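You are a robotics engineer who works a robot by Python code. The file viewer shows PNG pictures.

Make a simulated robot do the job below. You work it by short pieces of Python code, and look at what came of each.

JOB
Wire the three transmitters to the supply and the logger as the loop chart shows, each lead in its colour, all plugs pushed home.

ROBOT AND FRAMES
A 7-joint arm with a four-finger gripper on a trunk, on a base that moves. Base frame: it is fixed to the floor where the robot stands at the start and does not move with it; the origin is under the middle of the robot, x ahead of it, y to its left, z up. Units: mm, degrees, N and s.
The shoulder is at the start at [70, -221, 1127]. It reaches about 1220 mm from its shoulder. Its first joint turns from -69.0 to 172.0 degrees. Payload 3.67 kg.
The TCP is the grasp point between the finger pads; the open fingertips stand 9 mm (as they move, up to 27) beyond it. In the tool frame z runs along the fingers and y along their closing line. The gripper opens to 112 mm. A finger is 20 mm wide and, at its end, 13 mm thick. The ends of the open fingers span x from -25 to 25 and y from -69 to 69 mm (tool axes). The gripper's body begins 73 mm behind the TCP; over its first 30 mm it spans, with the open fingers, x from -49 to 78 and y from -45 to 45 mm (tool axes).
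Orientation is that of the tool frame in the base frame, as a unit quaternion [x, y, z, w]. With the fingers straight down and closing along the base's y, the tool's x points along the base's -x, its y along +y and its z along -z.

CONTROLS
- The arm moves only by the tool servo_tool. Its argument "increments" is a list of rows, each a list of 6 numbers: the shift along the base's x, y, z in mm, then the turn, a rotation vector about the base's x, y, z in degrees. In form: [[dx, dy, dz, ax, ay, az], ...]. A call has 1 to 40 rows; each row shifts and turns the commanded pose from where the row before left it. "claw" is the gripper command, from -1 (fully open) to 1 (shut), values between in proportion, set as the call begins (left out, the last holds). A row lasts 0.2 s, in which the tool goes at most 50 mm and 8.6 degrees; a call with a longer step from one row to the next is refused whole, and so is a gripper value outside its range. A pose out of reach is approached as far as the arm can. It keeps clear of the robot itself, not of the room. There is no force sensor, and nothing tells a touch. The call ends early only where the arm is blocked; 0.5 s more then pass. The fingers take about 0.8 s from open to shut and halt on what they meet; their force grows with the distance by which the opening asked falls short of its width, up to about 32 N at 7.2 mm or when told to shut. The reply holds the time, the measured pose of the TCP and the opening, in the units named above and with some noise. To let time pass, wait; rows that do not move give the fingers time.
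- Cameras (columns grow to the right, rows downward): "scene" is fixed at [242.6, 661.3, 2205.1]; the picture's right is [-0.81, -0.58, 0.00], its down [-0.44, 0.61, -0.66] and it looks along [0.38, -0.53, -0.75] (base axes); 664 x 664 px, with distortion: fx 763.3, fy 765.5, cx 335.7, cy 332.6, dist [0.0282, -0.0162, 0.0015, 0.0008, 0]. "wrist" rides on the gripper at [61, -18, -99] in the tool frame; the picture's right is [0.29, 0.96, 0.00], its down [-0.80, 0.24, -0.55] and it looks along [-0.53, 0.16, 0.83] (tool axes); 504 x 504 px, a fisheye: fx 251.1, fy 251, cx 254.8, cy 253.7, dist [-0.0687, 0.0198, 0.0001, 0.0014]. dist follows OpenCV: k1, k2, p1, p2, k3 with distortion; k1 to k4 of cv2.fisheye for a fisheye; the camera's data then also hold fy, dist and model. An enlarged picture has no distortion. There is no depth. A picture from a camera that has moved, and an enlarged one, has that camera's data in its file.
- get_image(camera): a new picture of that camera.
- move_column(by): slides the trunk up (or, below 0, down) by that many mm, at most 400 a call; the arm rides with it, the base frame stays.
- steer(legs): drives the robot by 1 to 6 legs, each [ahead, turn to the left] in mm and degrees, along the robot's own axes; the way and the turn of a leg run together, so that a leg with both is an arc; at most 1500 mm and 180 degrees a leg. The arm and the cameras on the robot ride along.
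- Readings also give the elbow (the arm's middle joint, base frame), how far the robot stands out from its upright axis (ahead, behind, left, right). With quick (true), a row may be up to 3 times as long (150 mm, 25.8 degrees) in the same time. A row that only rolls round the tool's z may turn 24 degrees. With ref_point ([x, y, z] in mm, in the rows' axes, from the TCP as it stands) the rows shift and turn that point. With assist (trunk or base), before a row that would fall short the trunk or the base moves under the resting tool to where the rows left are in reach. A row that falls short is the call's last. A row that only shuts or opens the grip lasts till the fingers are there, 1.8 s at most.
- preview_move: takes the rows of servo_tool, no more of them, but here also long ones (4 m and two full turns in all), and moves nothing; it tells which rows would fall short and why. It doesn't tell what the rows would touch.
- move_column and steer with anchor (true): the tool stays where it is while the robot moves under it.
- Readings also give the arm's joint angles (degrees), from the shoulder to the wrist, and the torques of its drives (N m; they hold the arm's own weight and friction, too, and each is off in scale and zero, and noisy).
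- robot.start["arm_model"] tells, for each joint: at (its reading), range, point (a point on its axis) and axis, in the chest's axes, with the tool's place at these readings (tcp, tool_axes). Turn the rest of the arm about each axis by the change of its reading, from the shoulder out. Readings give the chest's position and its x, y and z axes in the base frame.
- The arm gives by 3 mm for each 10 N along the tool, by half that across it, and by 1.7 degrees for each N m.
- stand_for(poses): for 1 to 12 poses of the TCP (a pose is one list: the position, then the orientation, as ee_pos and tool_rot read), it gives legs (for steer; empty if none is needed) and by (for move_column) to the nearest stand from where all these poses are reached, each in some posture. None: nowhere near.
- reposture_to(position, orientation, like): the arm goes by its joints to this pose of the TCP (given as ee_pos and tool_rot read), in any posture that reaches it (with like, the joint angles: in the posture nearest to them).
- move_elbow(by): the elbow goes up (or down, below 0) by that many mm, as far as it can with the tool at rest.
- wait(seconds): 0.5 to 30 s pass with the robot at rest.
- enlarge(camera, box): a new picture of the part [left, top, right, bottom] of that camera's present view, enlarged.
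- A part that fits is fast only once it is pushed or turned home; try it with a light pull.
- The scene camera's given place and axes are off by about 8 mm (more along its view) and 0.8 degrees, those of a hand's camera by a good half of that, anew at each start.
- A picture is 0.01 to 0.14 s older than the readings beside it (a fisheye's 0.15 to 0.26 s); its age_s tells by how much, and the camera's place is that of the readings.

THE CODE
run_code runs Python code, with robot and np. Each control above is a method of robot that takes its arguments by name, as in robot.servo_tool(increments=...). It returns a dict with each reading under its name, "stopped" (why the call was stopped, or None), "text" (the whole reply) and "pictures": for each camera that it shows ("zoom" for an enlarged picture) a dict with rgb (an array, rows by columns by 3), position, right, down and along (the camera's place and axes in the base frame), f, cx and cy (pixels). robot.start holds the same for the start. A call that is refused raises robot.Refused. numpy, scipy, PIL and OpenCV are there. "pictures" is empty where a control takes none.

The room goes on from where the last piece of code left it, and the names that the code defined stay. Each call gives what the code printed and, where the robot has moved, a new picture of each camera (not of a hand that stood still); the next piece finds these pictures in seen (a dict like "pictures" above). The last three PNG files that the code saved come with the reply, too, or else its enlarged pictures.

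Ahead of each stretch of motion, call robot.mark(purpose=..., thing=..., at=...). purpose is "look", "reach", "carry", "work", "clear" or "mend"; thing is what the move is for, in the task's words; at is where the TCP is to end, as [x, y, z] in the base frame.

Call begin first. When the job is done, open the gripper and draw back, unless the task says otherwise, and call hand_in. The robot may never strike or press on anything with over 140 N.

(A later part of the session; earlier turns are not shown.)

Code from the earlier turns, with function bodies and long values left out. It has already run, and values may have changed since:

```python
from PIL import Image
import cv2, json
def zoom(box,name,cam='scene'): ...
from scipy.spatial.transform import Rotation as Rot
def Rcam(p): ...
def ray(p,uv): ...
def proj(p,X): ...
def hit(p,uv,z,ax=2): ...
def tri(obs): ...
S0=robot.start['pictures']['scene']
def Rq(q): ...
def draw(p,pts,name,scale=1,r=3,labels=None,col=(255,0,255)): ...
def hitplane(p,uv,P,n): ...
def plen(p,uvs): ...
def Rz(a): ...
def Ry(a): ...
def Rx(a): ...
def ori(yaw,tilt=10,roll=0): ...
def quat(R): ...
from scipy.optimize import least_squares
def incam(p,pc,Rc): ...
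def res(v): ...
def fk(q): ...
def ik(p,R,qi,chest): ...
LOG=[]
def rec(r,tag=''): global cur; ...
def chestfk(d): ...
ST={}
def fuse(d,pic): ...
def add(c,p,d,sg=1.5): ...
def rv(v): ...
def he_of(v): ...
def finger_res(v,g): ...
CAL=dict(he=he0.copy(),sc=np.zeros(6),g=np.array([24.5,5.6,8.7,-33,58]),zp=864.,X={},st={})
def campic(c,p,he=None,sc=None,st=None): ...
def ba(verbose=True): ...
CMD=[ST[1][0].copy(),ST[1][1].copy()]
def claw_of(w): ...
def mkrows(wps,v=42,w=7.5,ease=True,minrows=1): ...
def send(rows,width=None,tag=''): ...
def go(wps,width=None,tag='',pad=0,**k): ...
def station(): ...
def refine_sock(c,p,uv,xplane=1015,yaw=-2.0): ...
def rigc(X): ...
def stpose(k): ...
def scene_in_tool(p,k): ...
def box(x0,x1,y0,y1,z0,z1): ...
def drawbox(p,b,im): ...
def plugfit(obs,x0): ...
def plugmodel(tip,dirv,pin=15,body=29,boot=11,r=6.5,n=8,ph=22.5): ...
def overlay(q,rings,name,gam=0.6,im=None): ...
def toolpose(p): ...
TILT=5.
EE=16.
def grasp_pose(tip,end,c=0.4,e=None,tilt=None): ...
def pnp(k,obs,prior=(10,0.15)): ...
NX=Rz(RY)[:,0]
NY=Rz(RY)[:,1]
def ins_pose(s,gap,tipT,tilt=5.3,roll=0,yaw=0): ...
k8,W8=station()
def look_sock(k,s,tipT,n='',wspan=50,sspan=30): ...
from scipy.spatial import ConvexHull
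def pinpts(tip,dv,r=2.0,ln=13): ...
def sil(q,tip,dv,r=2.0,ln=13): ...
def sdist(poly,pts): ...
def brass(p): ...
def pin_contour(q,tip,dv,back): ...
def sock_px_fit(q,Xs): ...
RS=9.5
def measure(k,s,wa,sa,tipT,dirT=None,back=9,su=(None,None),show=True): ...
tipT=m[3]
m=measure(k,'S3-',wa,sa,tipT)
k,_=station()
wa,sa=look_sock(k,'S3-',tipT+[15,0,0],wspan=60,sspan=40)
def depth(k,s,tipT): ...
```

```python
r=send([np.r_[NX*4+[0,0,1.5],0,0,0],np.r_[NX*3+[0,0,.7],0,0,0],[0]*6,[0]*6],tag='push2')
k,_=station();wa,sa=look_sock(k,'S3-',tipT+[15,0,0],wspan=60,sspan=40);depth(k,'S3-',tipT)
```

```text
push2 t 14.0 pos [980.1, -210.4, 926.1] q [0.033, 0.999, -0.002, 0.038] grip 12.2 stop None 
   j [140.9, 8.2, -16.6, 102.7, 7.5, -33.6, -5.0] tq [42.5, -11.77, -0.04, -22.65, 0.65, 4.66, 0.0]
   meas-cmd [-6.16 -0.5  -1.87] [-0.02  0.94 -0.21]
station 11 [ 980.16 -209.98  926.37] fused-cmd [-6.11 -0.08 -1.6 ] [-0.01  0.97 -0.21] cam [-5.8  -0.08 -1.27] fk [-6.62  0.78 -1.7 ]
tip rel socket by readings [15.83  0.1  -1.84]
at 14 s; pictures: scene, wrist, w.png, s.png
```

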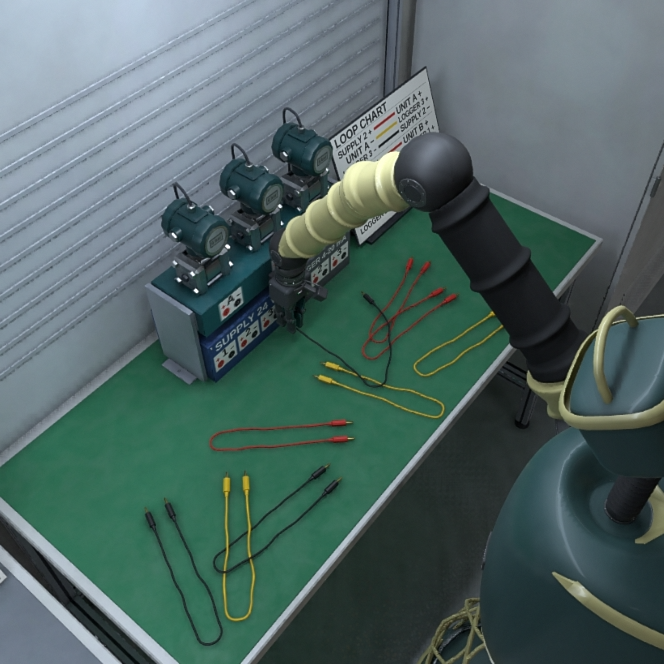

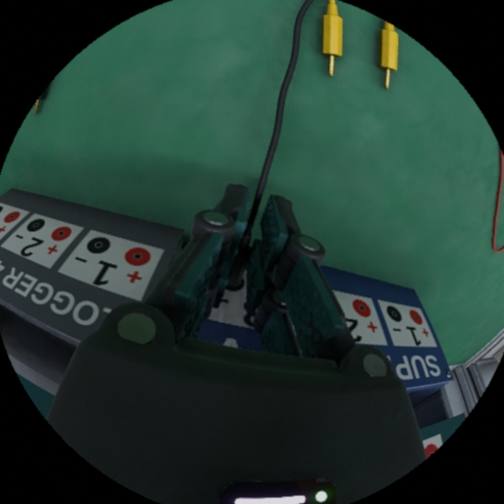

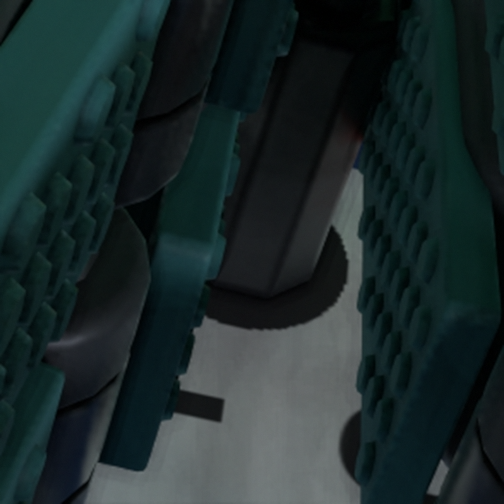

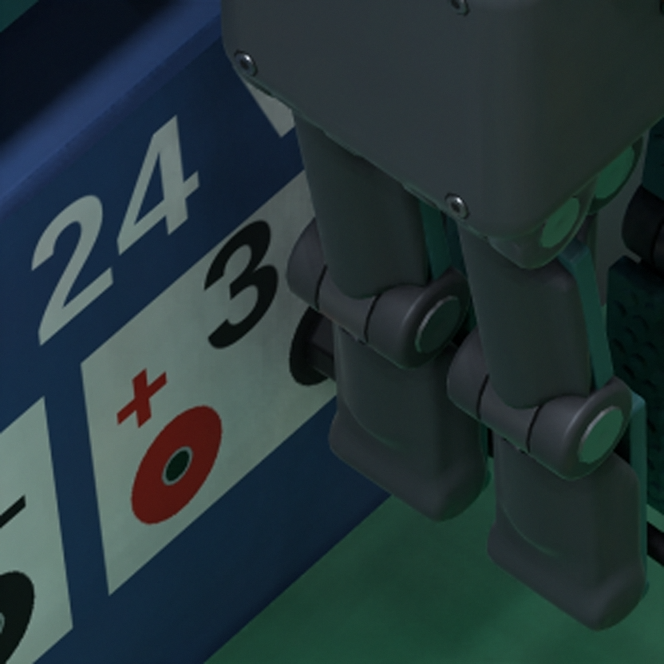

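```python
def octa(c,r=6.0,ph=0):
    a=np.radians(22.5+ph+45*np.arange(8))[:,None];return c+r/np.cos(np.radians(22.5))*(np.cos(a)*NY+np.sin(a)*np.array([0,0,1.]))
def seat_overlay(k,s,pics,ph=0,name='seat'):
    Xs=CAL['X'][s];ims=[]
    for c,p in pics:
        q=campic(c,p);u,n,r_=sock_px_fit(q,Xs)
        if u is not None and n>=15 and c!='S': d=u-proj(q,Xs);q['cx']+=d[0];q['cy']+=d[1]
        print(c,n,r_,end='; ')
        im=np.ascontiguousarray((255*np.clip(q['rgb']/255.*1.6,0,1)**0.6).astype(np.uint8));a=np.radians(np.arange(0,360,10))[:,None]
        for P_,col in((Xs+RS*(np.cos(a)*NY+np.sin(a)*[0,0,1]),(0,255,255)),(octa(Xs,ph=ph),(255,0,255)),(octa(Xs-NX*30,ph=ph),(255,0,255))):
            for u in proj(q,P_): cv2.circle(im,tuple(np.round(u*16).astype(int)),22,col,-1,cv2.LINE_AA,4)
        ims.append(cv2.resize(im,(560,560),interpolation=cv2.INTER_AREA))
    Image.fromarray(np.hstack(ims)).save(name+'.png')
wa,sa=look_sock(k,'S3-',tipT+[15,0,0],wspan=42,sspan=16)
seat_overlay(k,'S3-',[(k,wa),('S',sa)])
```

```text
11 35 9.532253825739208; S 39 9.48384597495619;
at 14 s; pictures: w.png, s.png, seat.png
```

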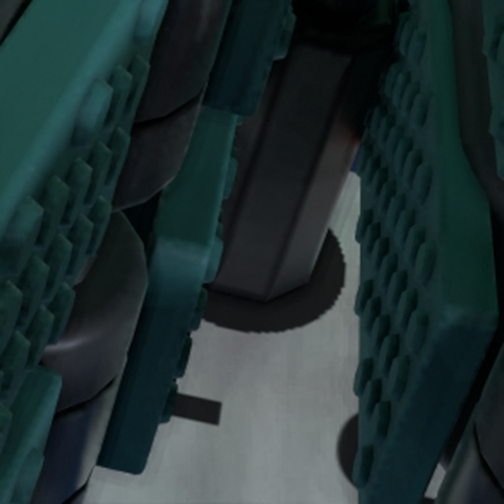

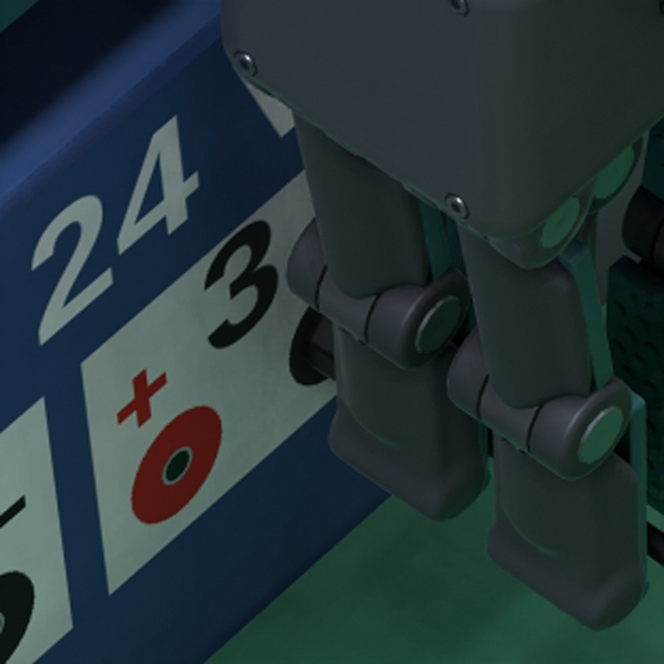

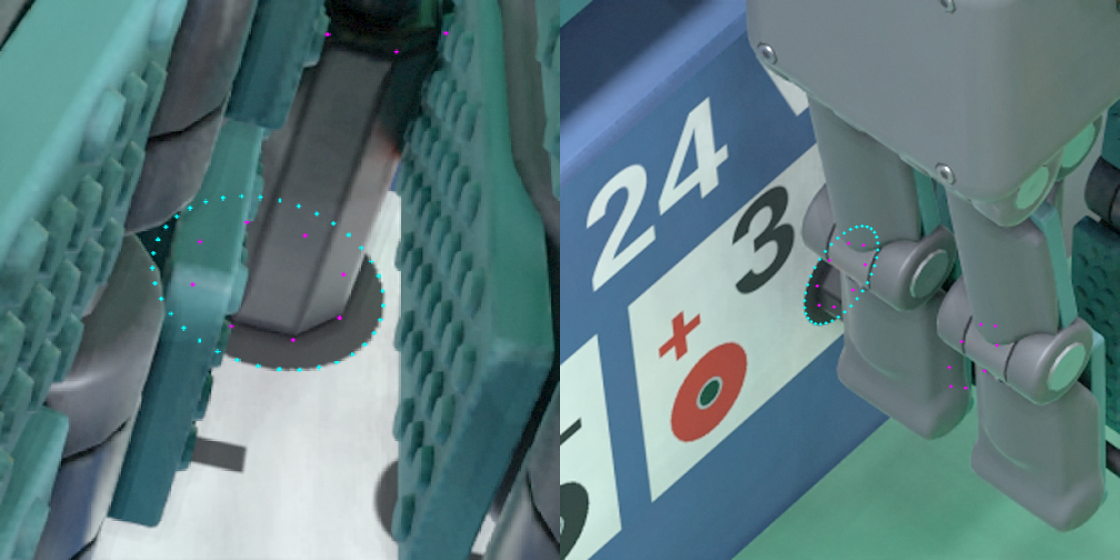

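```python
r=send([np.r_[-NX*6+[0,0,-1.2],0,0,0],np.r_[-NX*4+[0,0,-0.6],0,0,0],[0]*6,[0]*6],tag='pull')
k,_=station();wa,sa=look_sock(k,'S3-',tipT+[15,0,0],wspan=60,sspan=40);depth(k,'S3-',tipT);seat_overlay(k,'S3-',[(k,wa),('S',sa)])
```

```text
pull t 14.9 pos [978.4, -209.0, 925.5] q [0.033, 0.998, -0.002, 0.049] grip 12.2 stop None 
   j [141.4, 8.2, -16.6, 103.8, 7.5, -31.6, -5.2] tq [38.19, -9.25, -0.72, -8.61, -0.03, -0.87, -0.04]
   meas-cmd [ 2.12  0.28 -0.67] [-0.06 -0.32 -0.21]
station 12 [ 978.76 -209.59  925.28] fused-cmd [ 2.47 -0.32 -0.89] [-0.11 -0.26 -0.16] cam [ 2.88 -1.03 -1.25] fk [ 2.37 -0.07 -0.61]
tip rel socket by readings [14.89  0.45 -1.68]
12 35 9.54214956045584; S 35 9.54990345498772;
at 15 s; pictures: scene, wrist, w.png, s.png, seat.png
```

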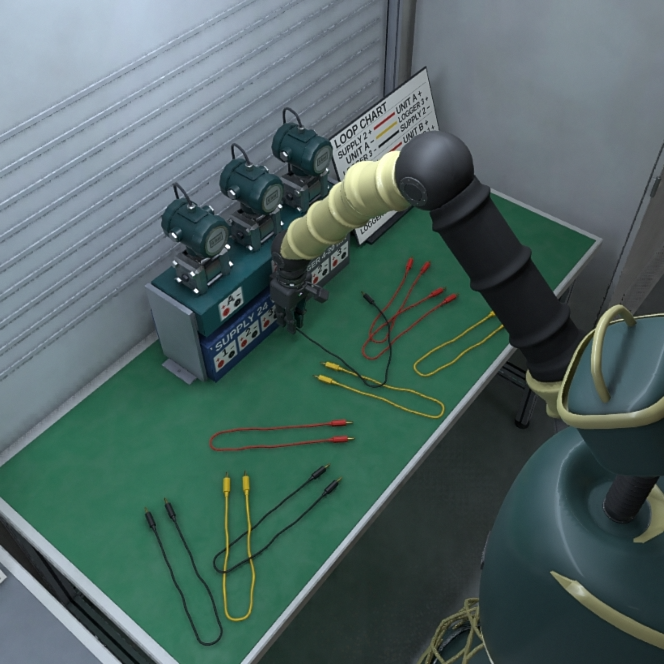

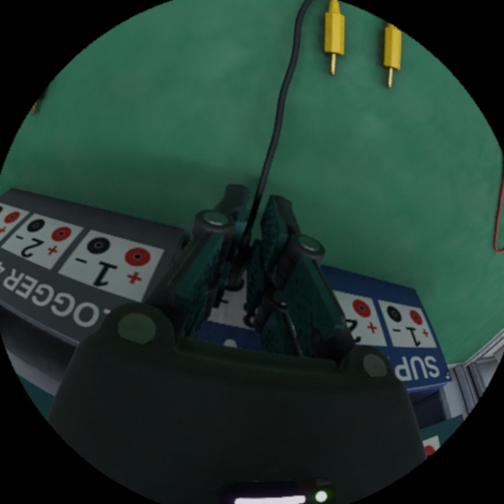

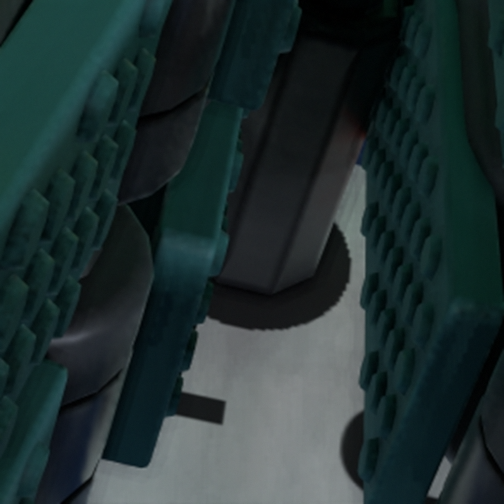

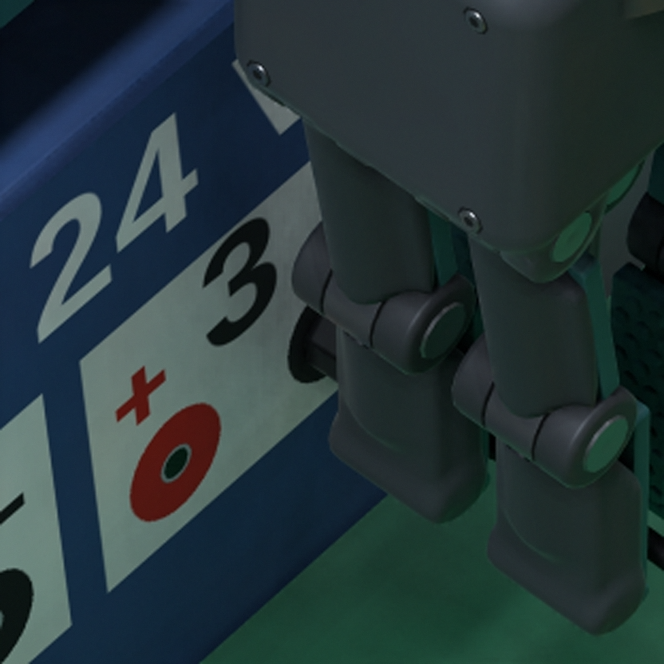

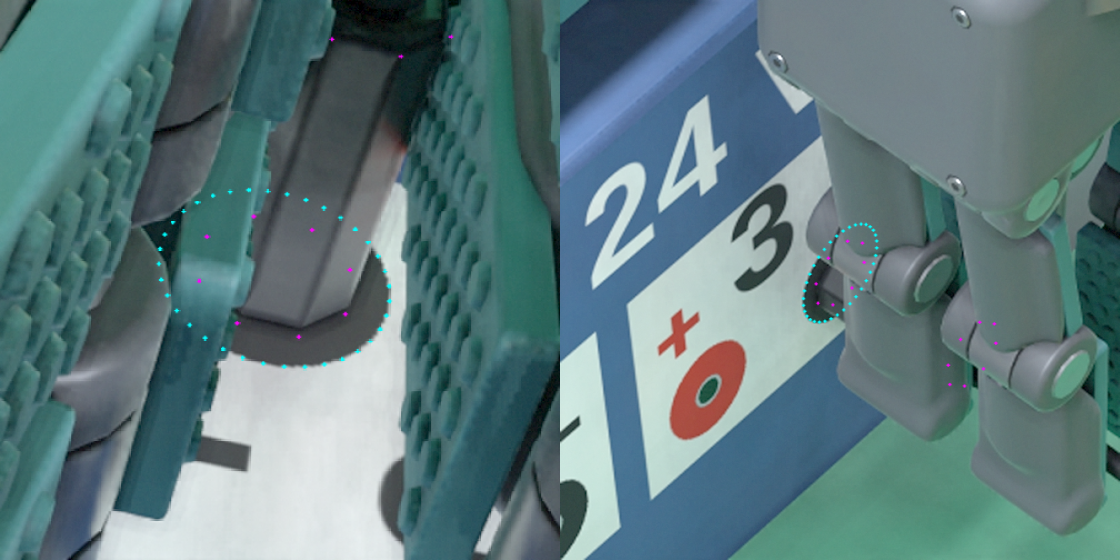

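```python
def lean(deg,pt=np.array([-25.,0,25])):
    w=-NY*deg;Rn=rv(w)@CMD[1];return np.r_[CMD[1]@pt-Rn@pt,w]
rows=[lean(1.6)+np.r_[NX*6+[0,0,1.5],0,0,0],np.r_[NX*6.5+[0,0,2.0],0,0,0],[0]*6,[0]*6]
r=send(rows,tag='push3')
k,_=station();wa,sa=look_sock(k,'S3-',tipT+[15,0,0],wspan=60,sspan=40);depth(k,'S3-',tipT);seat_overlay(k,'S3-',[(k,wa),('S',sa)])
```

```text
push3 t 15.8 pos [979.6, -210.4, 925.8] q [0.036, 0.998, -0.002, 0.047] grip 12.2 stop None 
   j [141.1, 8.2, -16.6, 103.2, 7.6, -32.3, -4.9] tq [46.65, -12.28, 0.41, -26.92, 0.68, 6.22, -0.1]
   meas-cmd [-8.54 -0.38 -3.1 ] [ 0.07  1.51 -0.56]
station 13 [ 980.   -210.06  926.28] fused-cmd [-8.14 -0.04 -2.62] [ 0.06  1.54 -0.51] cam [-7.72  0.49 -2.14] fk [-8.18 -0.43 -2.62]
tip rel socket by readings [16.08 -0.28 -0.89]
13 34 9.526316483389703; S 36 9.563308135821387;
at 16 s; pictures: scene, wrist, w.png, s.png, seat.png
```

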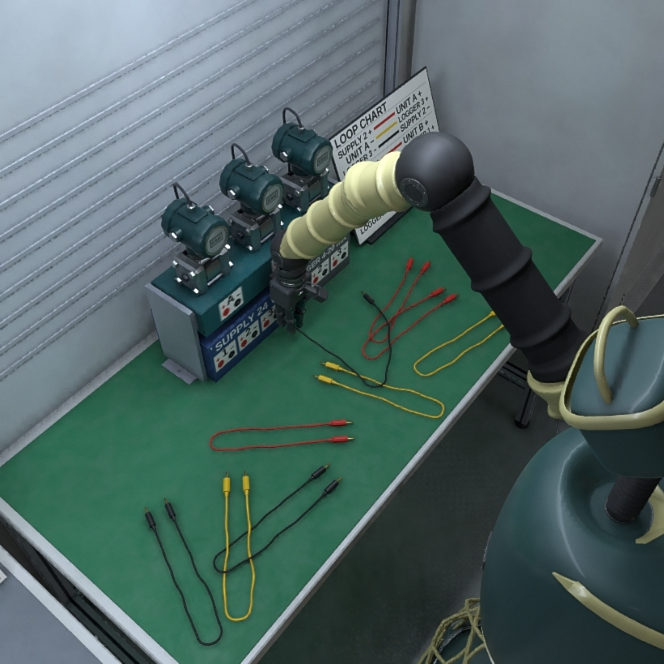

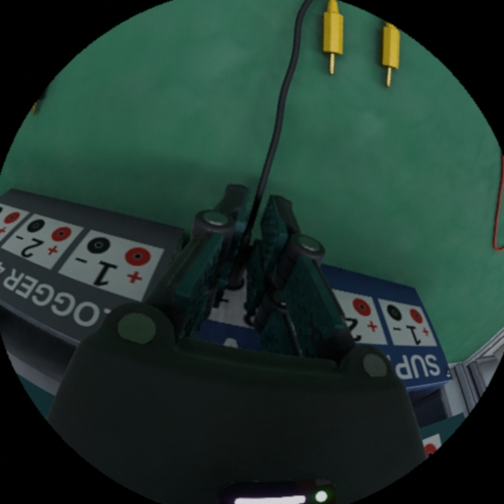

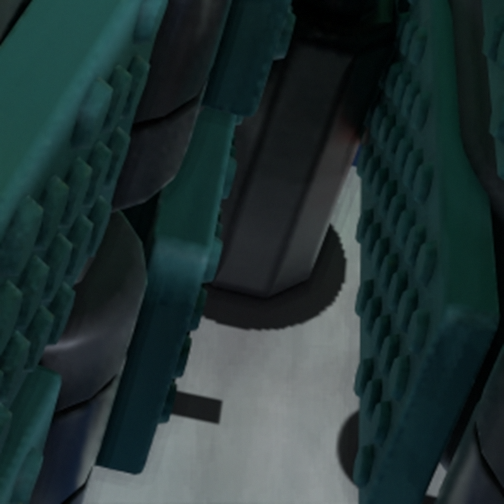

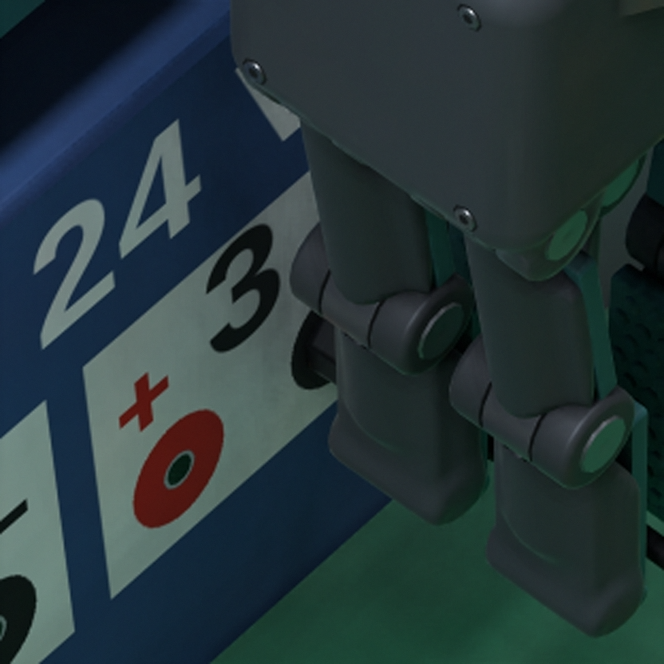

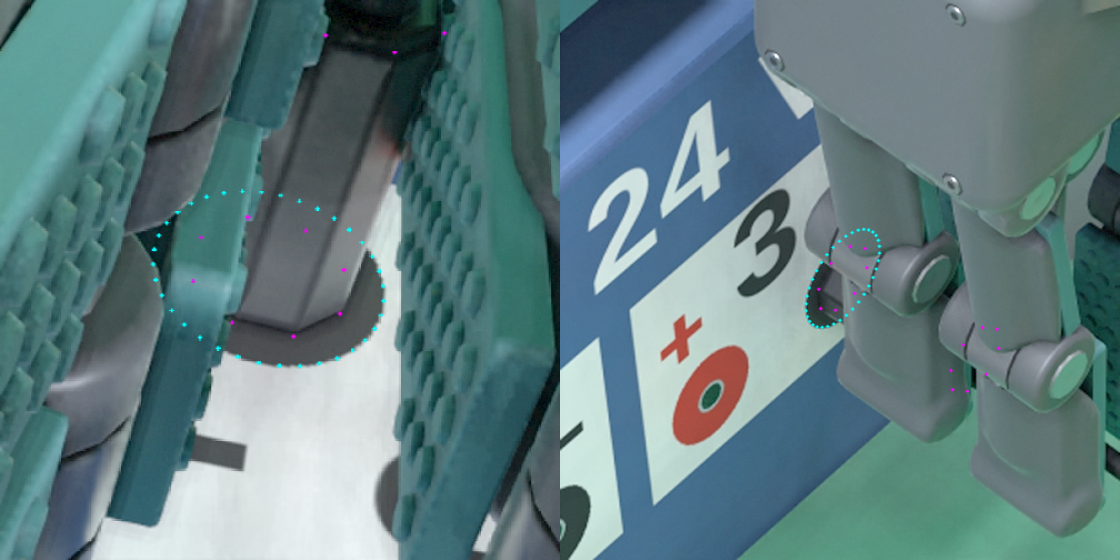

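```python
from scipy.optimize import minimize
PIN,BODY,TOT=16.,29.,55.
def zq(box,cam='scene'): return robot.enlarge(camera=cam,box=[float(b) for b in box])['pictures']['zoom']
def zat(c,Xp,span):
    u=proj(campic(c,S0 if c=='S' else cur['W']),Xp);W=664 if c=='S' else 504
    u=np.clip(u,span/2,W-span/2);return zq([u[0]-span/2,u[1]-span/2,u[0]+span/2,u[1]+span/2],'scene' if c=='S' else 'wrist')
def plugparts(x,y,yaw,z=None):
    z=866.4 if z is None else z;dv=Rz(yaw)[:,0];a=Rz(yaw)[:,1];tip=np.array([x,y,z])+dv*TOT/2
    t=np.radians(22.5+45*np.arange(8))[:,None];c=np.cos(t)*a+np.sin(t)*np.array([0,0,1.])
    return [np.r_[tip+0.75*c,tip-2*dv+2.1*c,tip-PIN*dv+2.1*c],np.r_[tip-PIN*dv+6.5*c,tip-(PIN+BODY)*dv+6.5*c],np.r_[tip-(PIN+BODY)*dv+4.2*c,tip-TOT*dv+2.8*c]]
def colmask(p,col):
    im=cv2.GaussianBlur(p['rgb'].astype(np.float32),(0,0),0.7)+2;R,G,B=im[...,0],im[...,1],im[...,2]
    if col=='R': m=(R/G-1.15)*3
    elif col=='Y': m=np.minimum((R/G-0.8)*5,(G/B-1.4)*3);m=np.minimum(m,(1.6-R/G)*4)
    else: m=np.minimum((R/G-0.68)*6,(1.45-R/G)*4);m=np.minimum(m,(1.35-G/B)*5)
    b=np.minimum(np.minimum((R/G-0.8)*5,(1.75-R/G)*4),(G/B-1.15)*5)
    return np.clip(m,-1,1),np.clip(b,-1,1)
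def fitplug(views,col,x0,rng=6,ang=12):
    M=[colmask(q,col) for q in views];I=[[np.cumsum(np.pad(m,((0,0),(1,0))),1) for m in mm] for mm in M]
    def polysum(C,u):
        u=u[ConvexHull(u).vertices];H=C.shape[0];ys=np.arange(max(0,int(np.ceil(u[:,1].min()))),min(H-1,int(u[:,1].max()))+1)
        if len(ys)==0: return 0,1
        a=u;b=np.roll(u,-1,0);t=(ys[:,None]-a[:,1])/(b[:,1]-a[:,1]+1e-9);xs=np.where((t>=0)&(t<=1),a[:,0]+t*(b[:,0]-a[:,0]),np.nan)
        ok=~np.isnan(xs).all(1);xs=xs[ok];ys=ys[ok]
        def ip(x): x=np.clip(x+.5,0,C.shape[1]-1.001);i=x.astype(int);return C[ys,i]+(x-i)*(C[ys,i+1]-C[ys,i])
        lo,hi=np.nanmin(xs,1),np.nanmax(xs,1);return (ip(hi)-ip(lo)).sum(),(hi-lo).sum()+1e-6
    def sc(x):
        s=0
        for q,(Cm,Cb) in zip(views,I):
            P_=plugparts(*x);a=polysum(Cb,proj(q,P_[0]));b=polysum(Cm,proj(q,P_[1]));c=polysum(Cm,proj(q,P_[2]))
            s+=(a[0]+b[0]+c[0])/(a[1]+b[1]+c[1])
        return -s/len(views)
    g=np.arange(-rng,rng+.1,3);c=[(sc(np.array(x0)+[i,j,a]),i,j,a) for i in g for j in g for a in np.arange(-ang,ang+.1,12)];c.sort()
    best=min((minimize(sc,np.array(x0)+cc[1:],method='Nelder-Mead',options=dict(initial_simplex=np.array(x0)+cc[1:]+np.r_[np.zeros((1,3)),np.diag([2,2,6.])],xatol=.05,fatol=1e-4)) for cc in c[:2]),key=lambda s:s.fun)
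    print('plug',col,best.x,'score %.2f'%-best.fun);return best.x
def grasp_of(pl,e=None,tilt=None,ztab=860.4):
    e=EE if e is None else e;tilt=TILT if tilt is None else tilt;R=ori(pl[2],tilt);th=np.radians(tilt)
    F=np.array([pl[0],pl[1],0])+Rz(pl[2])[:,0]*(TOT/2-PIN);p=F-R@np.array([-25-e,0,27]);p[2]=ztab+27*np.cos(th)+25*np.sin(th);return p,R
def showplug(views,pl,name='plug',w=22,e=None):
    ims=[];p,R=grasp_of(pl,e)
    for q in views:
        im=np.ascontiguousarray((255*(q['rgb']/255.)**0.7).astype(np.uint8))
        for P_ in plugparts(*pl):
            u=proj(q,P_);cv2.polylines(im,[np.round(u[ConvexHull(u).vertices]*16).astype(np.int32)],True,(255,0,255),1,cv2.LINE_AA,4)
        for sx in(1,-1):
            for sy in(1,-1):
                f=np.array([p+R@[sx*a,sy*b,27] for a,b in((5,6),(25,6),(25,w/2+13),(5,w/2+13))]);f[:,2]=862.5
                cv2.polylines(im,[np.round(proj(q,f)*16).astype(np.int32)],True,(0,255,255),1,cv2.LINE_AA,4)
        ims.append(cv2.resize(im,(504,504),interpolation=cv2.INTER_AREA))
    Image.fromarray(np.hstack(ims)).save(name+'.png')
def findplug(col,x0,span=60,rng=6,ang=12,show=True,name='plug'):
    q=campic('S',zat('S',[x0[0],x0[1],866.4],span));pl=fitplug([q],col,x0,rng,ang)
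    if show: showplug([q],pl,name)
    return pl,q
EE=16.
pl,q=findplug('K',[894,-398,-5],span=70)
```

```text
plug K [ 897.88 -407.03  -19.24] score 0.48
at 16 s; pictures: plug.png
```

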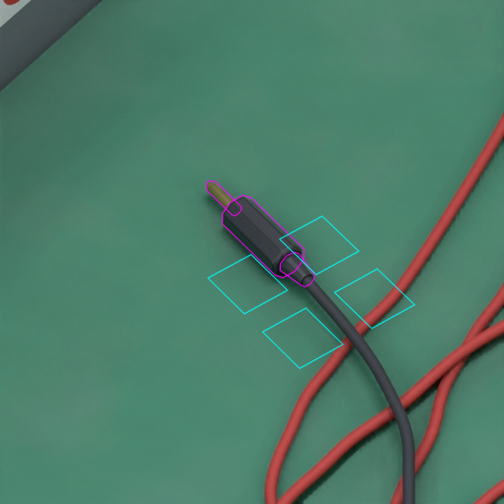

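```python
def rec(r,tag=''):
    global cur
    d={k:v for k,v in r.items() if k!='text'};d['tag']=tag;LOG.append(d);cur=d;return d
def send(rows,width=None,tag=''):
    rows=np.array(rows,float);kw={} if width is None else dict(claw=claw_of(width))
    r=robot.servo_tool(increments=np.round(rows,4).tolist(),**kw)
    for x in rows: CMD[0]=CMD[0]+x[:3];CMD[1]=rv(x[3:])@CMD[1]
    d=rec(r,tag);d['cmd']=(CMD[0].copy(),CMD[1].copy())
    print('%s t%.1f'%(tag,r['time_s']),r['ee_pos'],'w',r['grip_width'],'err',np.round(np.array(r['ee_pos'])-CMD[0],1),np.round(np.degrees(Rot.from_matrix(Rq(r['tool_rot'])@CMD[1].T).as_rotvec()),1),'j',[round(a) for a in r['joint angles']],'tq4,6',r['joint torques'][3],r['joint torques'][5])
    if r['stopped'] or np.linalg.norm(np.array(r['ee_pos'])-CMD[0])>14: print(r['text']);raise RuntimeError('stopped')
    return r
def station():
    p=robot.get_image(camera='wrist')['pictures']['wrist'];k=max(ST)+1;ST[k]=fuse(cur,p);cur['st']=k;cur['W']=p;return k,p
Z=[0.]*6
def L3(p): return [round(float(x),1) for x in p]
def chain(*segs):
    """segs: ('p',wps,kw) or ('r',rows); returns rows, CMD unchanged"""
    keep=[CMD[0].copy(),CMD[1].copy()];out=[]
    for s in segs:
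        rows=mkrows(s[1],**(s[2] if len(s)>2 else {})) if s[0]=='p' else np.array(s[1],float).reshape(-1,6)
        for x in rows: CMD[0]=CMD[0]+x[:3];CMD[1]=rv(x[3:])@CMD[1]
        out.append(rows)
    CMD[0],CMD[1]=keep;return np.concatenate(out)
OFF=np.array([0.6,-0.4,1.2])
robot.mark(purpose='work',thing='black lead',at=L3(CMD[0]-NX*10))
send([lean(-1.4)+np.r_[-NX*7+[0,0,-2],0,0,0],np.r_[-NX*4+[0,0,-0.8],0,0,0],Z],tag='ease')
robot.mark(purpose='clear',thing='black lead',at=L3(CMD[0]-NX*12+[0,0,22]))
send([Z],width=23,tag='open')
gp,gR=grasp_of(pl);dv=Rz(pl[2])[:,0];land=gp+dv*17-OFF
robot.mark(purpose='reach',thing='black lead',at=L3(gp))
rows=chain(('p',[(CMD[0]-NX*10+[0,0,22],CMD[1]),(land+[10,25,48],gR),(land+[0,0,14],gR)],dict(v=42)),('r',[[0,0,-13.5,0,0,0],Z,np.r_[-dv*17,0,0,0],Z,Z]))
send(rows,tag='atK1a')
k,_=station()
def check_grasp(k,col,pl,name='plug'):
    c=[pl[0],pl[1],866.4];qw=campic(k,zat(k,c,120));qs=campic('S',zat('S',c,60))
    t,R=stpose(k);b=brass(qw);tip=np.array(c)+Rz(pl[2])[:,0]*TOT/2;cc=pin_contour(qw,tip,Rz(pl[2])[:,0],6)
    if len(cc):
        f=lambda x:(sdist(sil(qw,tip+[x[0],x[1],0],Rz(pl[2])[:,0],2.0,16),cc)+0.5)
        x=least_squares(f,[0,0.],loss='soft_l1').x;print('tip in tool',(tip+[x[0],x[1],0]-t)@R,'moved',x,'tcp z',round(t[2],1))
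    showplug([qw,qs],pl,name)
check_grasp(k,'K',pl)
```

```text
ease t16.6 [979.4, -210.5, 925.5] w 12.2 err [ 1.7 -1.1 -1.3] [-0.3 -0.2 -0.2] j [141, 8, -17, 104, 7, -32, -5] tq4,6 -9.1 -0.78
open t17.2 [977.9, -207.8, 926.0] w 23.4 err [ 0.2  1.6 -0.8] [ 0.1 -0.  -0.2] j [142, 8, -16, 104, 8, -32, -5] tq4,6 -11.57 -0.03
atK1a t19.9 [870.3, -396.9, 889.0] w 22.6 err [ 2.9 -0.7  0.2] [-0.1 -0.2 -0.1] j [147, 19, -31, 114, 7, -23, -8] tq4,6 -5.22 -0.53
tip in tool [-51.54  -3.76  27.67] moved [-3.52 -0.85] tcp z 889.3
at 20 s; pictures: scene, wrist, plug.png
```

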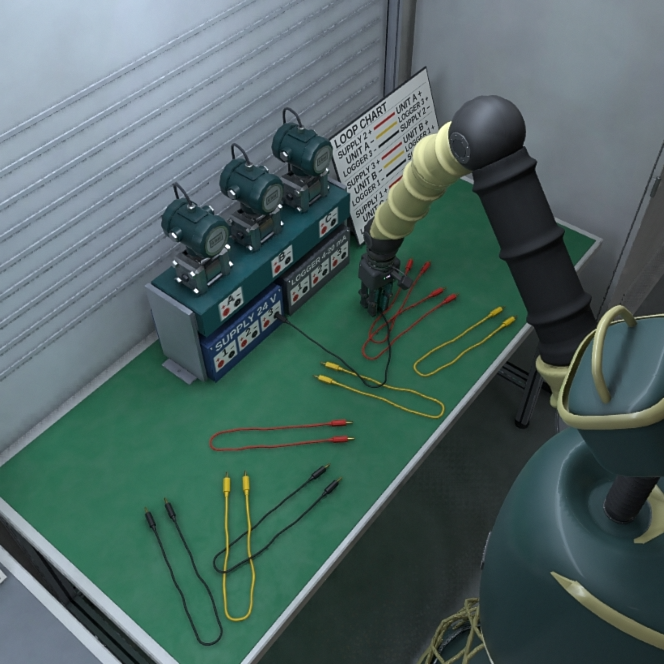

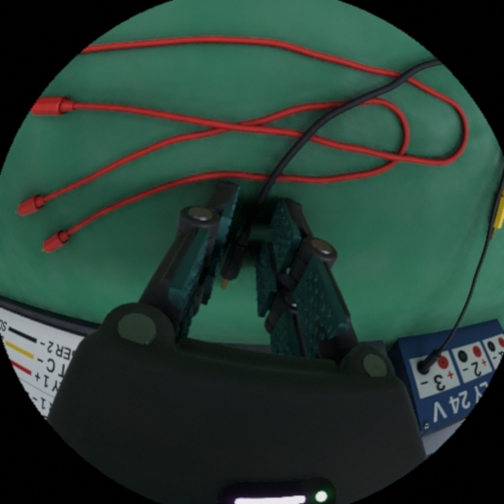

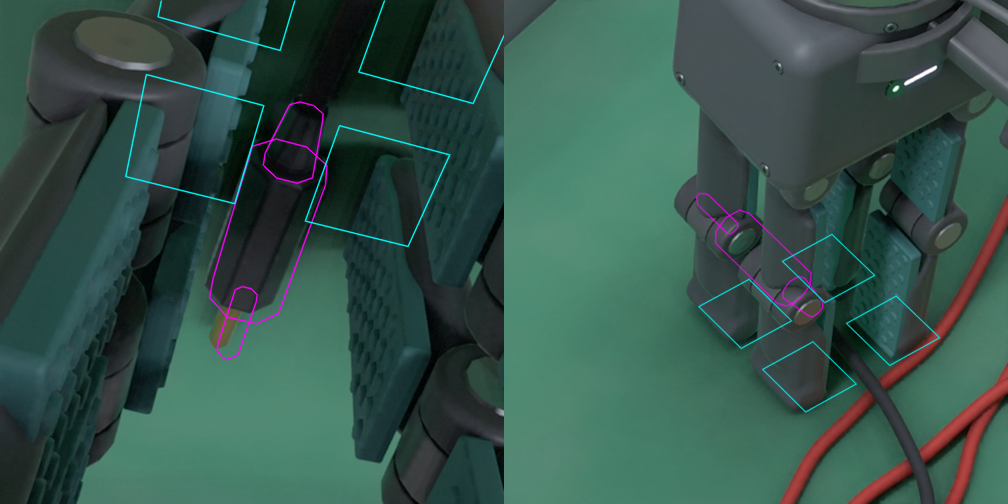

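```python
R=CMD[1];d=R@np.array([5.5,-3,0]);d[2]=0.6
send([np.r_[d,0,0,0],Z],tag='adj')
send([Z],width=0,tag='close')
k,_=station()
def inhand(k,tipT=(-57,0,28),show=False):
    t,R=stpose(k);tipT=np.array(tipT,float);q=campic('T',zat(k,t+R@tipT,60));dT=np.array([-np.cos(np.radians(TILT)),0,np.sin(np.radians(TILT))])
    cc=pin_contour(q,tipT,dT,7)
    x=least_squares(lambda x:sdist(sil(q,tipT+[x[0],x[1],0],dT,2.0,16),cc)+0.5,[0,0.],loss='soft_l1');o=tipT+[x.x[0],x.x[1],0];print('in hand',o,'n',len(cc),'rms %.1f'%np.sqrt(np.mean(x.fun**2)))
    if show: overlay(q,[pinpts(o,dT)[:24],pinpts(o,dT)[24:48]],'inhand')
    return o
tipT=inhand(k,(-57,0,27.8))
def pre(s,tipT,via,gap=5,roll=0,tilt=5.8,v=40,thing='lead'):
    p,R=ins_pose(s,gap,tipT,tilt=tilt,roll=roll);robot.mark(purpose='carry',thing=thing,at=L3(p))
    wps=[(np.array(a,float),R if b is None else b) for a,b in via]+[(p-NX*22+[0,0,3]-OFF,R),(p-OFF,R)]
    rows=chain(('p',wps,dict(v=v)),('r',[Z,Z]))
    for i in range(0,len(rows),40): send(rows[i:i+40],tag='pre'+s)
    return aim(s,tipT)
def aim(s,tipT,**kw):
    global wa,sa,M
    k,_=station();t,R=stpose(k);c=(CAL['X'][s]+t+R@tipT)/2;wa=zat(k,c,60);sa=zat('S',c,40);M=measure(k,s,wa,sa,tipT,**kw);return M
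assert abs(cur['grip_width']-12.2)<1 and -60<tipT[0]<-54
M=pre('L1-',tipT,[(CMD[0]+[3,3,28],CMD[1])],thing='black lead')
```

```text
adj t20.5 [863.8, -396.0, 889.4] w 22.6 err [2.6 1.2 0. ] [-0.  -0.3 -0.1] j [147, 19, -31, 115, 7, -23, -8] tq4,6 -3.81 -1.32
close t21.2 [862.3, -395.9, 889.6] w 12.2 err [1.1 1.3 0.2] [ 0.  -0.1 -0.1] j [147, 19, -31, 115, 7, -23, -8] tq4,6 -7.39 0.11
in hand [-61.41  -1.25  27.8 ] n 108 rms 7.2
Traceback (most recent call last):
  File "code44", line 22, in <module>
    assert abs(cur['grip_width']-12.2)<1 and -60<tipT[0]<-54
           ^^^^^^^^^^^^^^^^^^^^^^^^^^^^^^^^^^^^^^^^^^^^^^^^^
AssertionError
at 21 s; pictures: scene, wrist, 122_zoom.png
```

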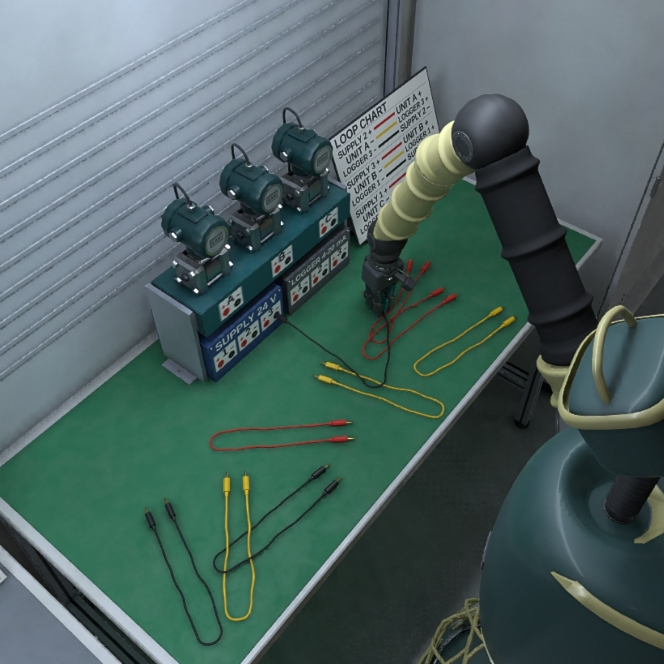

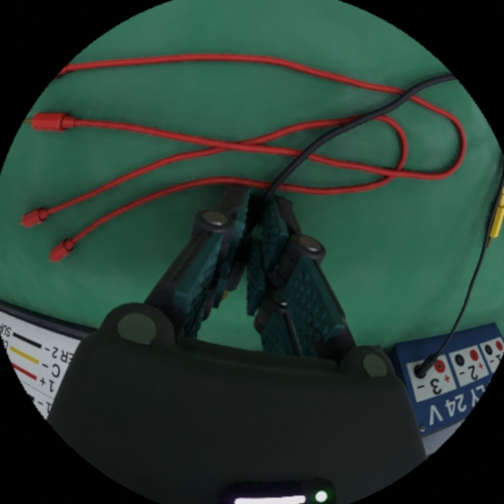

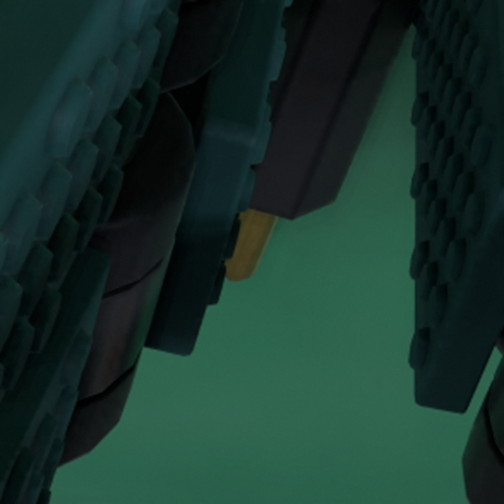

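```python
robot.mark(purpose='mend',thing='black lead',at=L3(CMD[0]+dv*4))
d=CMD[1]@np.array([-4.5,0,0]);d[2]=0.5
send([np.r_[d,0,0,0],Z],width=20,tag='adj')
k,_=station();o=inhand(k,(-57,0,27.8))
send([Z],width=0,tag='close')
k,_=station();tipT=inhand(k,(-57,0,27.8),show=True)
```

```text
adj t22.5 [866.2, -396.4, 889.6] w 20.0 err [ 0.8  2.3 -0.3] [-0.1  0.1 -0.1] j [147, 19, -31, 114, 7, -23, -8] tq4,6 -7.94 0.03
in hand [-58.6   -3.03  27.8 ] n 105 rms 6.7
close t23.2 [865.5, -397.6, 887.8] w 12.5 err [ 0.1  1.1 -2.1] [ 0.1  0.4 -0.1] j [147, 19, -31, 114, 7, -24, -8] tq4,6 -8.14 0.15
in hand [-60.4   -0.59  27.8 ] n 109 rms 5.9
at 23 s; pictures: scene, wrist, inhand.png
```

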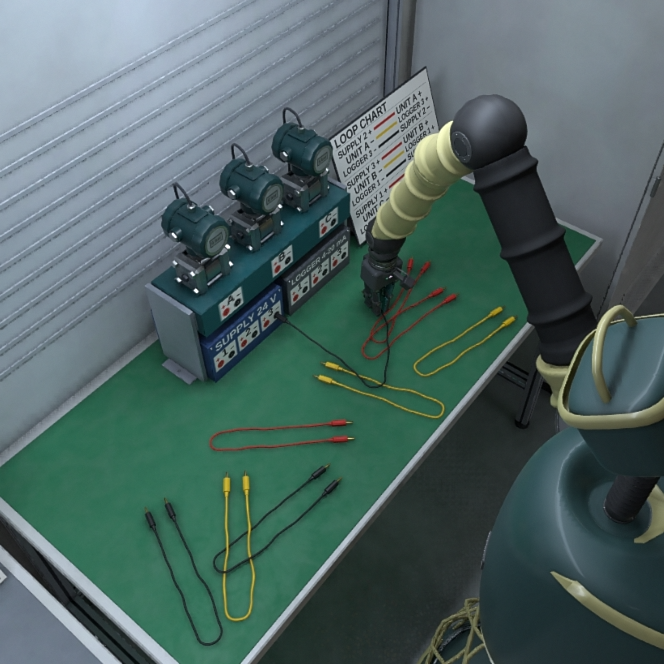

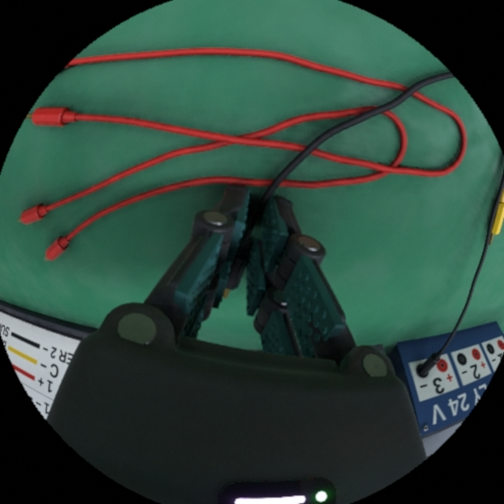

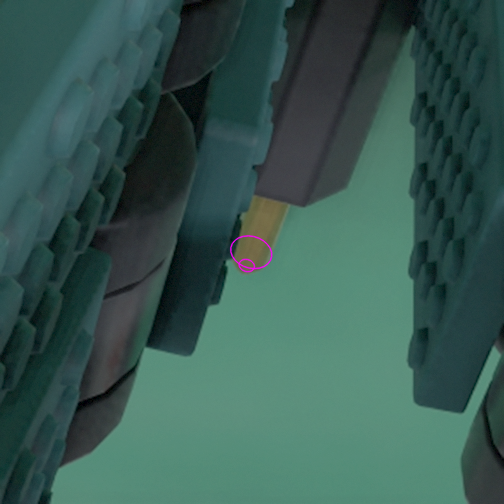

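```python
_pc=pin_contour
def pin_contour(q,tip,dv,back):
    return _pc(q,tip,dv,min(back,5) if q['rgb'].shape[0]==504 else back)
tipT=np.array([-59.6,-0.5,26.8])
M=pre('L1-',tipT,[(CMD[0]+[3,3,28],CMD[1])],thing='black lead')
```

```text
preL1- t25.0 [951.3, -308.2, 924.2] w 12.5 err [ 2.7  0.6 -0.4] [ 0.1  0.1 -0.4] j [145, 15, -22, 106, 4, -30, -11] tq4,6 -11.05 0.1
L1- tip-socket (along,left,up) [-2.34  2.3  -1.6 ] pitch 0.5 yaw -0.1 tipT [-59.94   0.38  27.48] rms 1.89 n [81, 105] [([-14.3, 3.1], 48, np.float64(9.59)), ([0.6, 0.9], 83, np.float64(9.61))]
at 25 s; pictures: scene, wrist, meas.png
```

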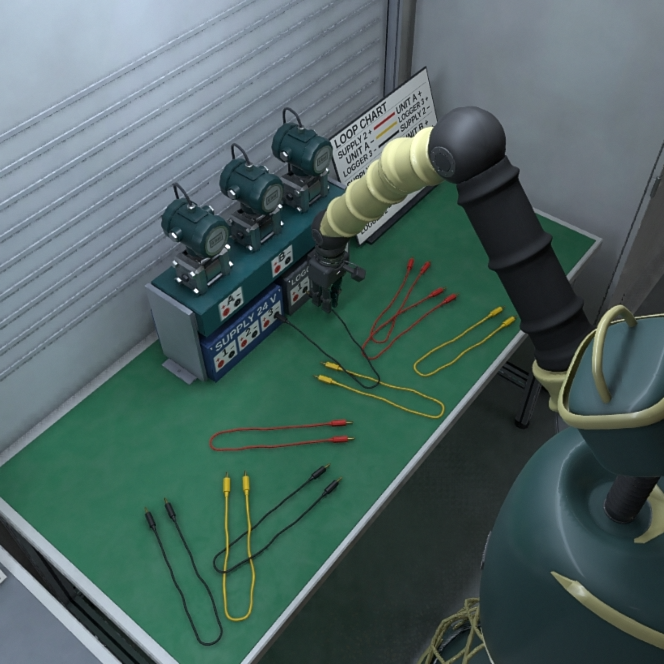

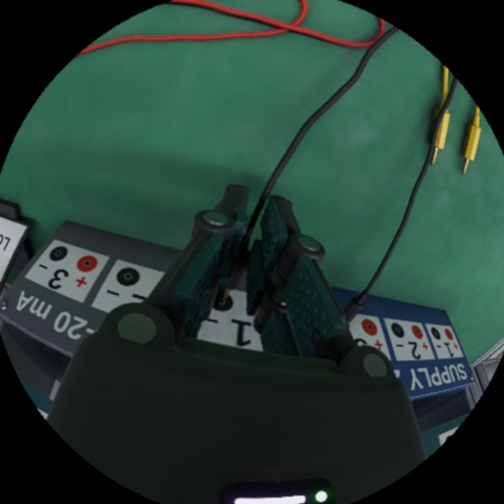

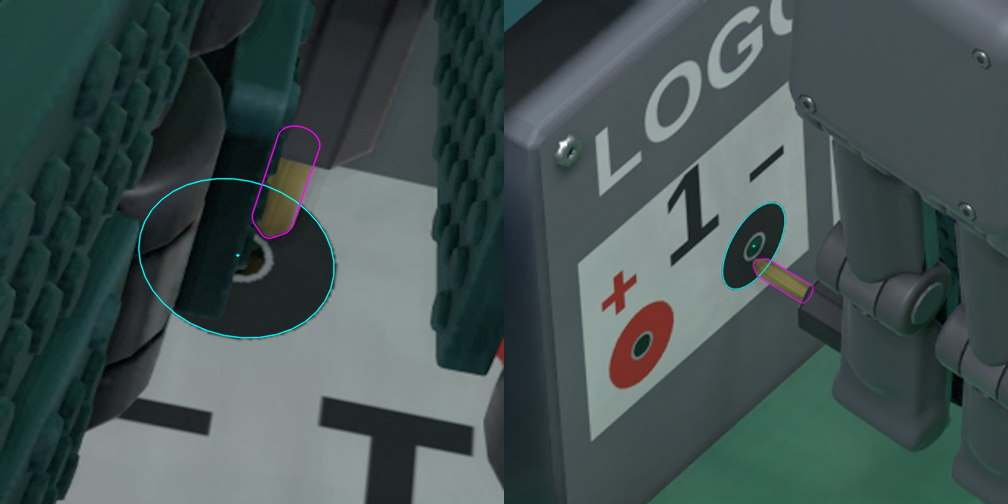

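```python
UP=np.array([0,0,1.])
def correct(s,gap=2.0,gain=1.0,**kw):
    global tipT
    rel=M[0];d=NX*max(-gap-rel[0],0)-gain*(NY*rel[1]+UP*rel[2])
    robot.mark(purpose='work',thing=THING,at=L3(ins_pose(s,-16,tipT)[0]))
    send([np.r_[d,0,0,0],Z],tag='corr');tipT=(tipT+M[3])/2;return aim(s,tipT,**kw)
THING='black lead'
M=correct('L1-')
```

```text
corr t25.6 [950.4, -309.9, 925.1] w 12.5 err [ 1.6  1.3 -1.1] [ 0.1  0.1 -0.4] j [145, 15, -22, 106, 4, -30, -11] tq4,6 -11.37 0.08
L1- tip-socket (along,left,up) [-4.08  1.14  1.35] pitch 0.2 yaw 0.0 tipT [-59.37   1.64  24.99] rms 2.54 n [82, 105] [([-28.6, -8.0], 46, np.float64(9.55)), ([0.6, 0.9], 84, np.float64(9.61))]
at 26 s; pictures: scene, wrist, meas.png
```

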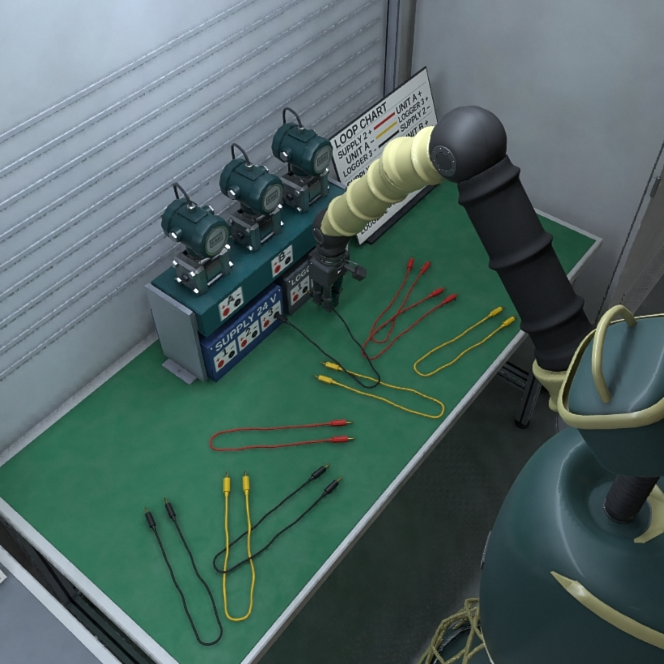

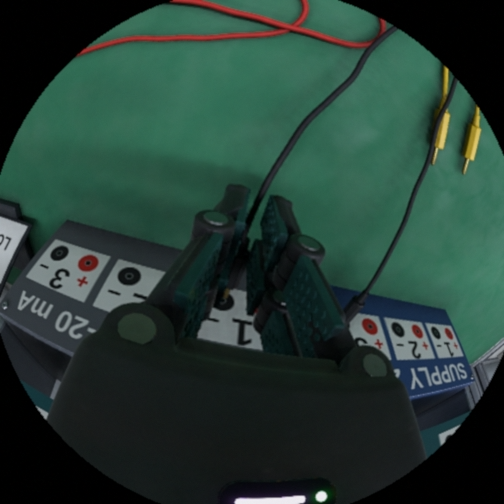

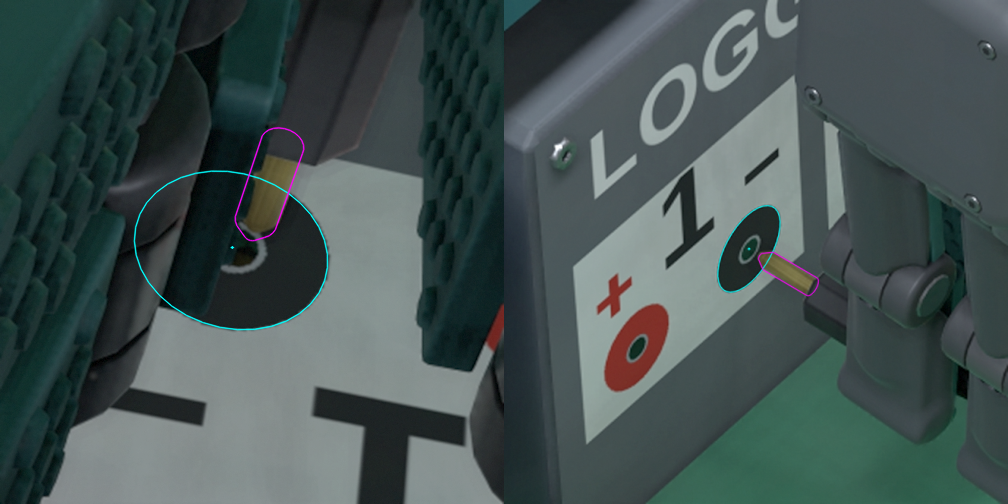

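```python
rec(robot.wait(seconds=0.5),'wait');tipT=np.array([-59.9,0,27.3]);M=aim('L1-',tipT)
```

```text
L1- tip-socket (along,left,up) [-2.71 -0.02 -0.16] pitch 1.1 yaw -0.6 tipT [-60.46   0.05  26.56] rms 1.44 n [82, 105] [([-6.6, -7.9], 47, np.float64(9.53)), ([0.7, 0.8], 84, np.float64(9.61))]
at 26 s; pictures: scene, wrist, meas.png
```

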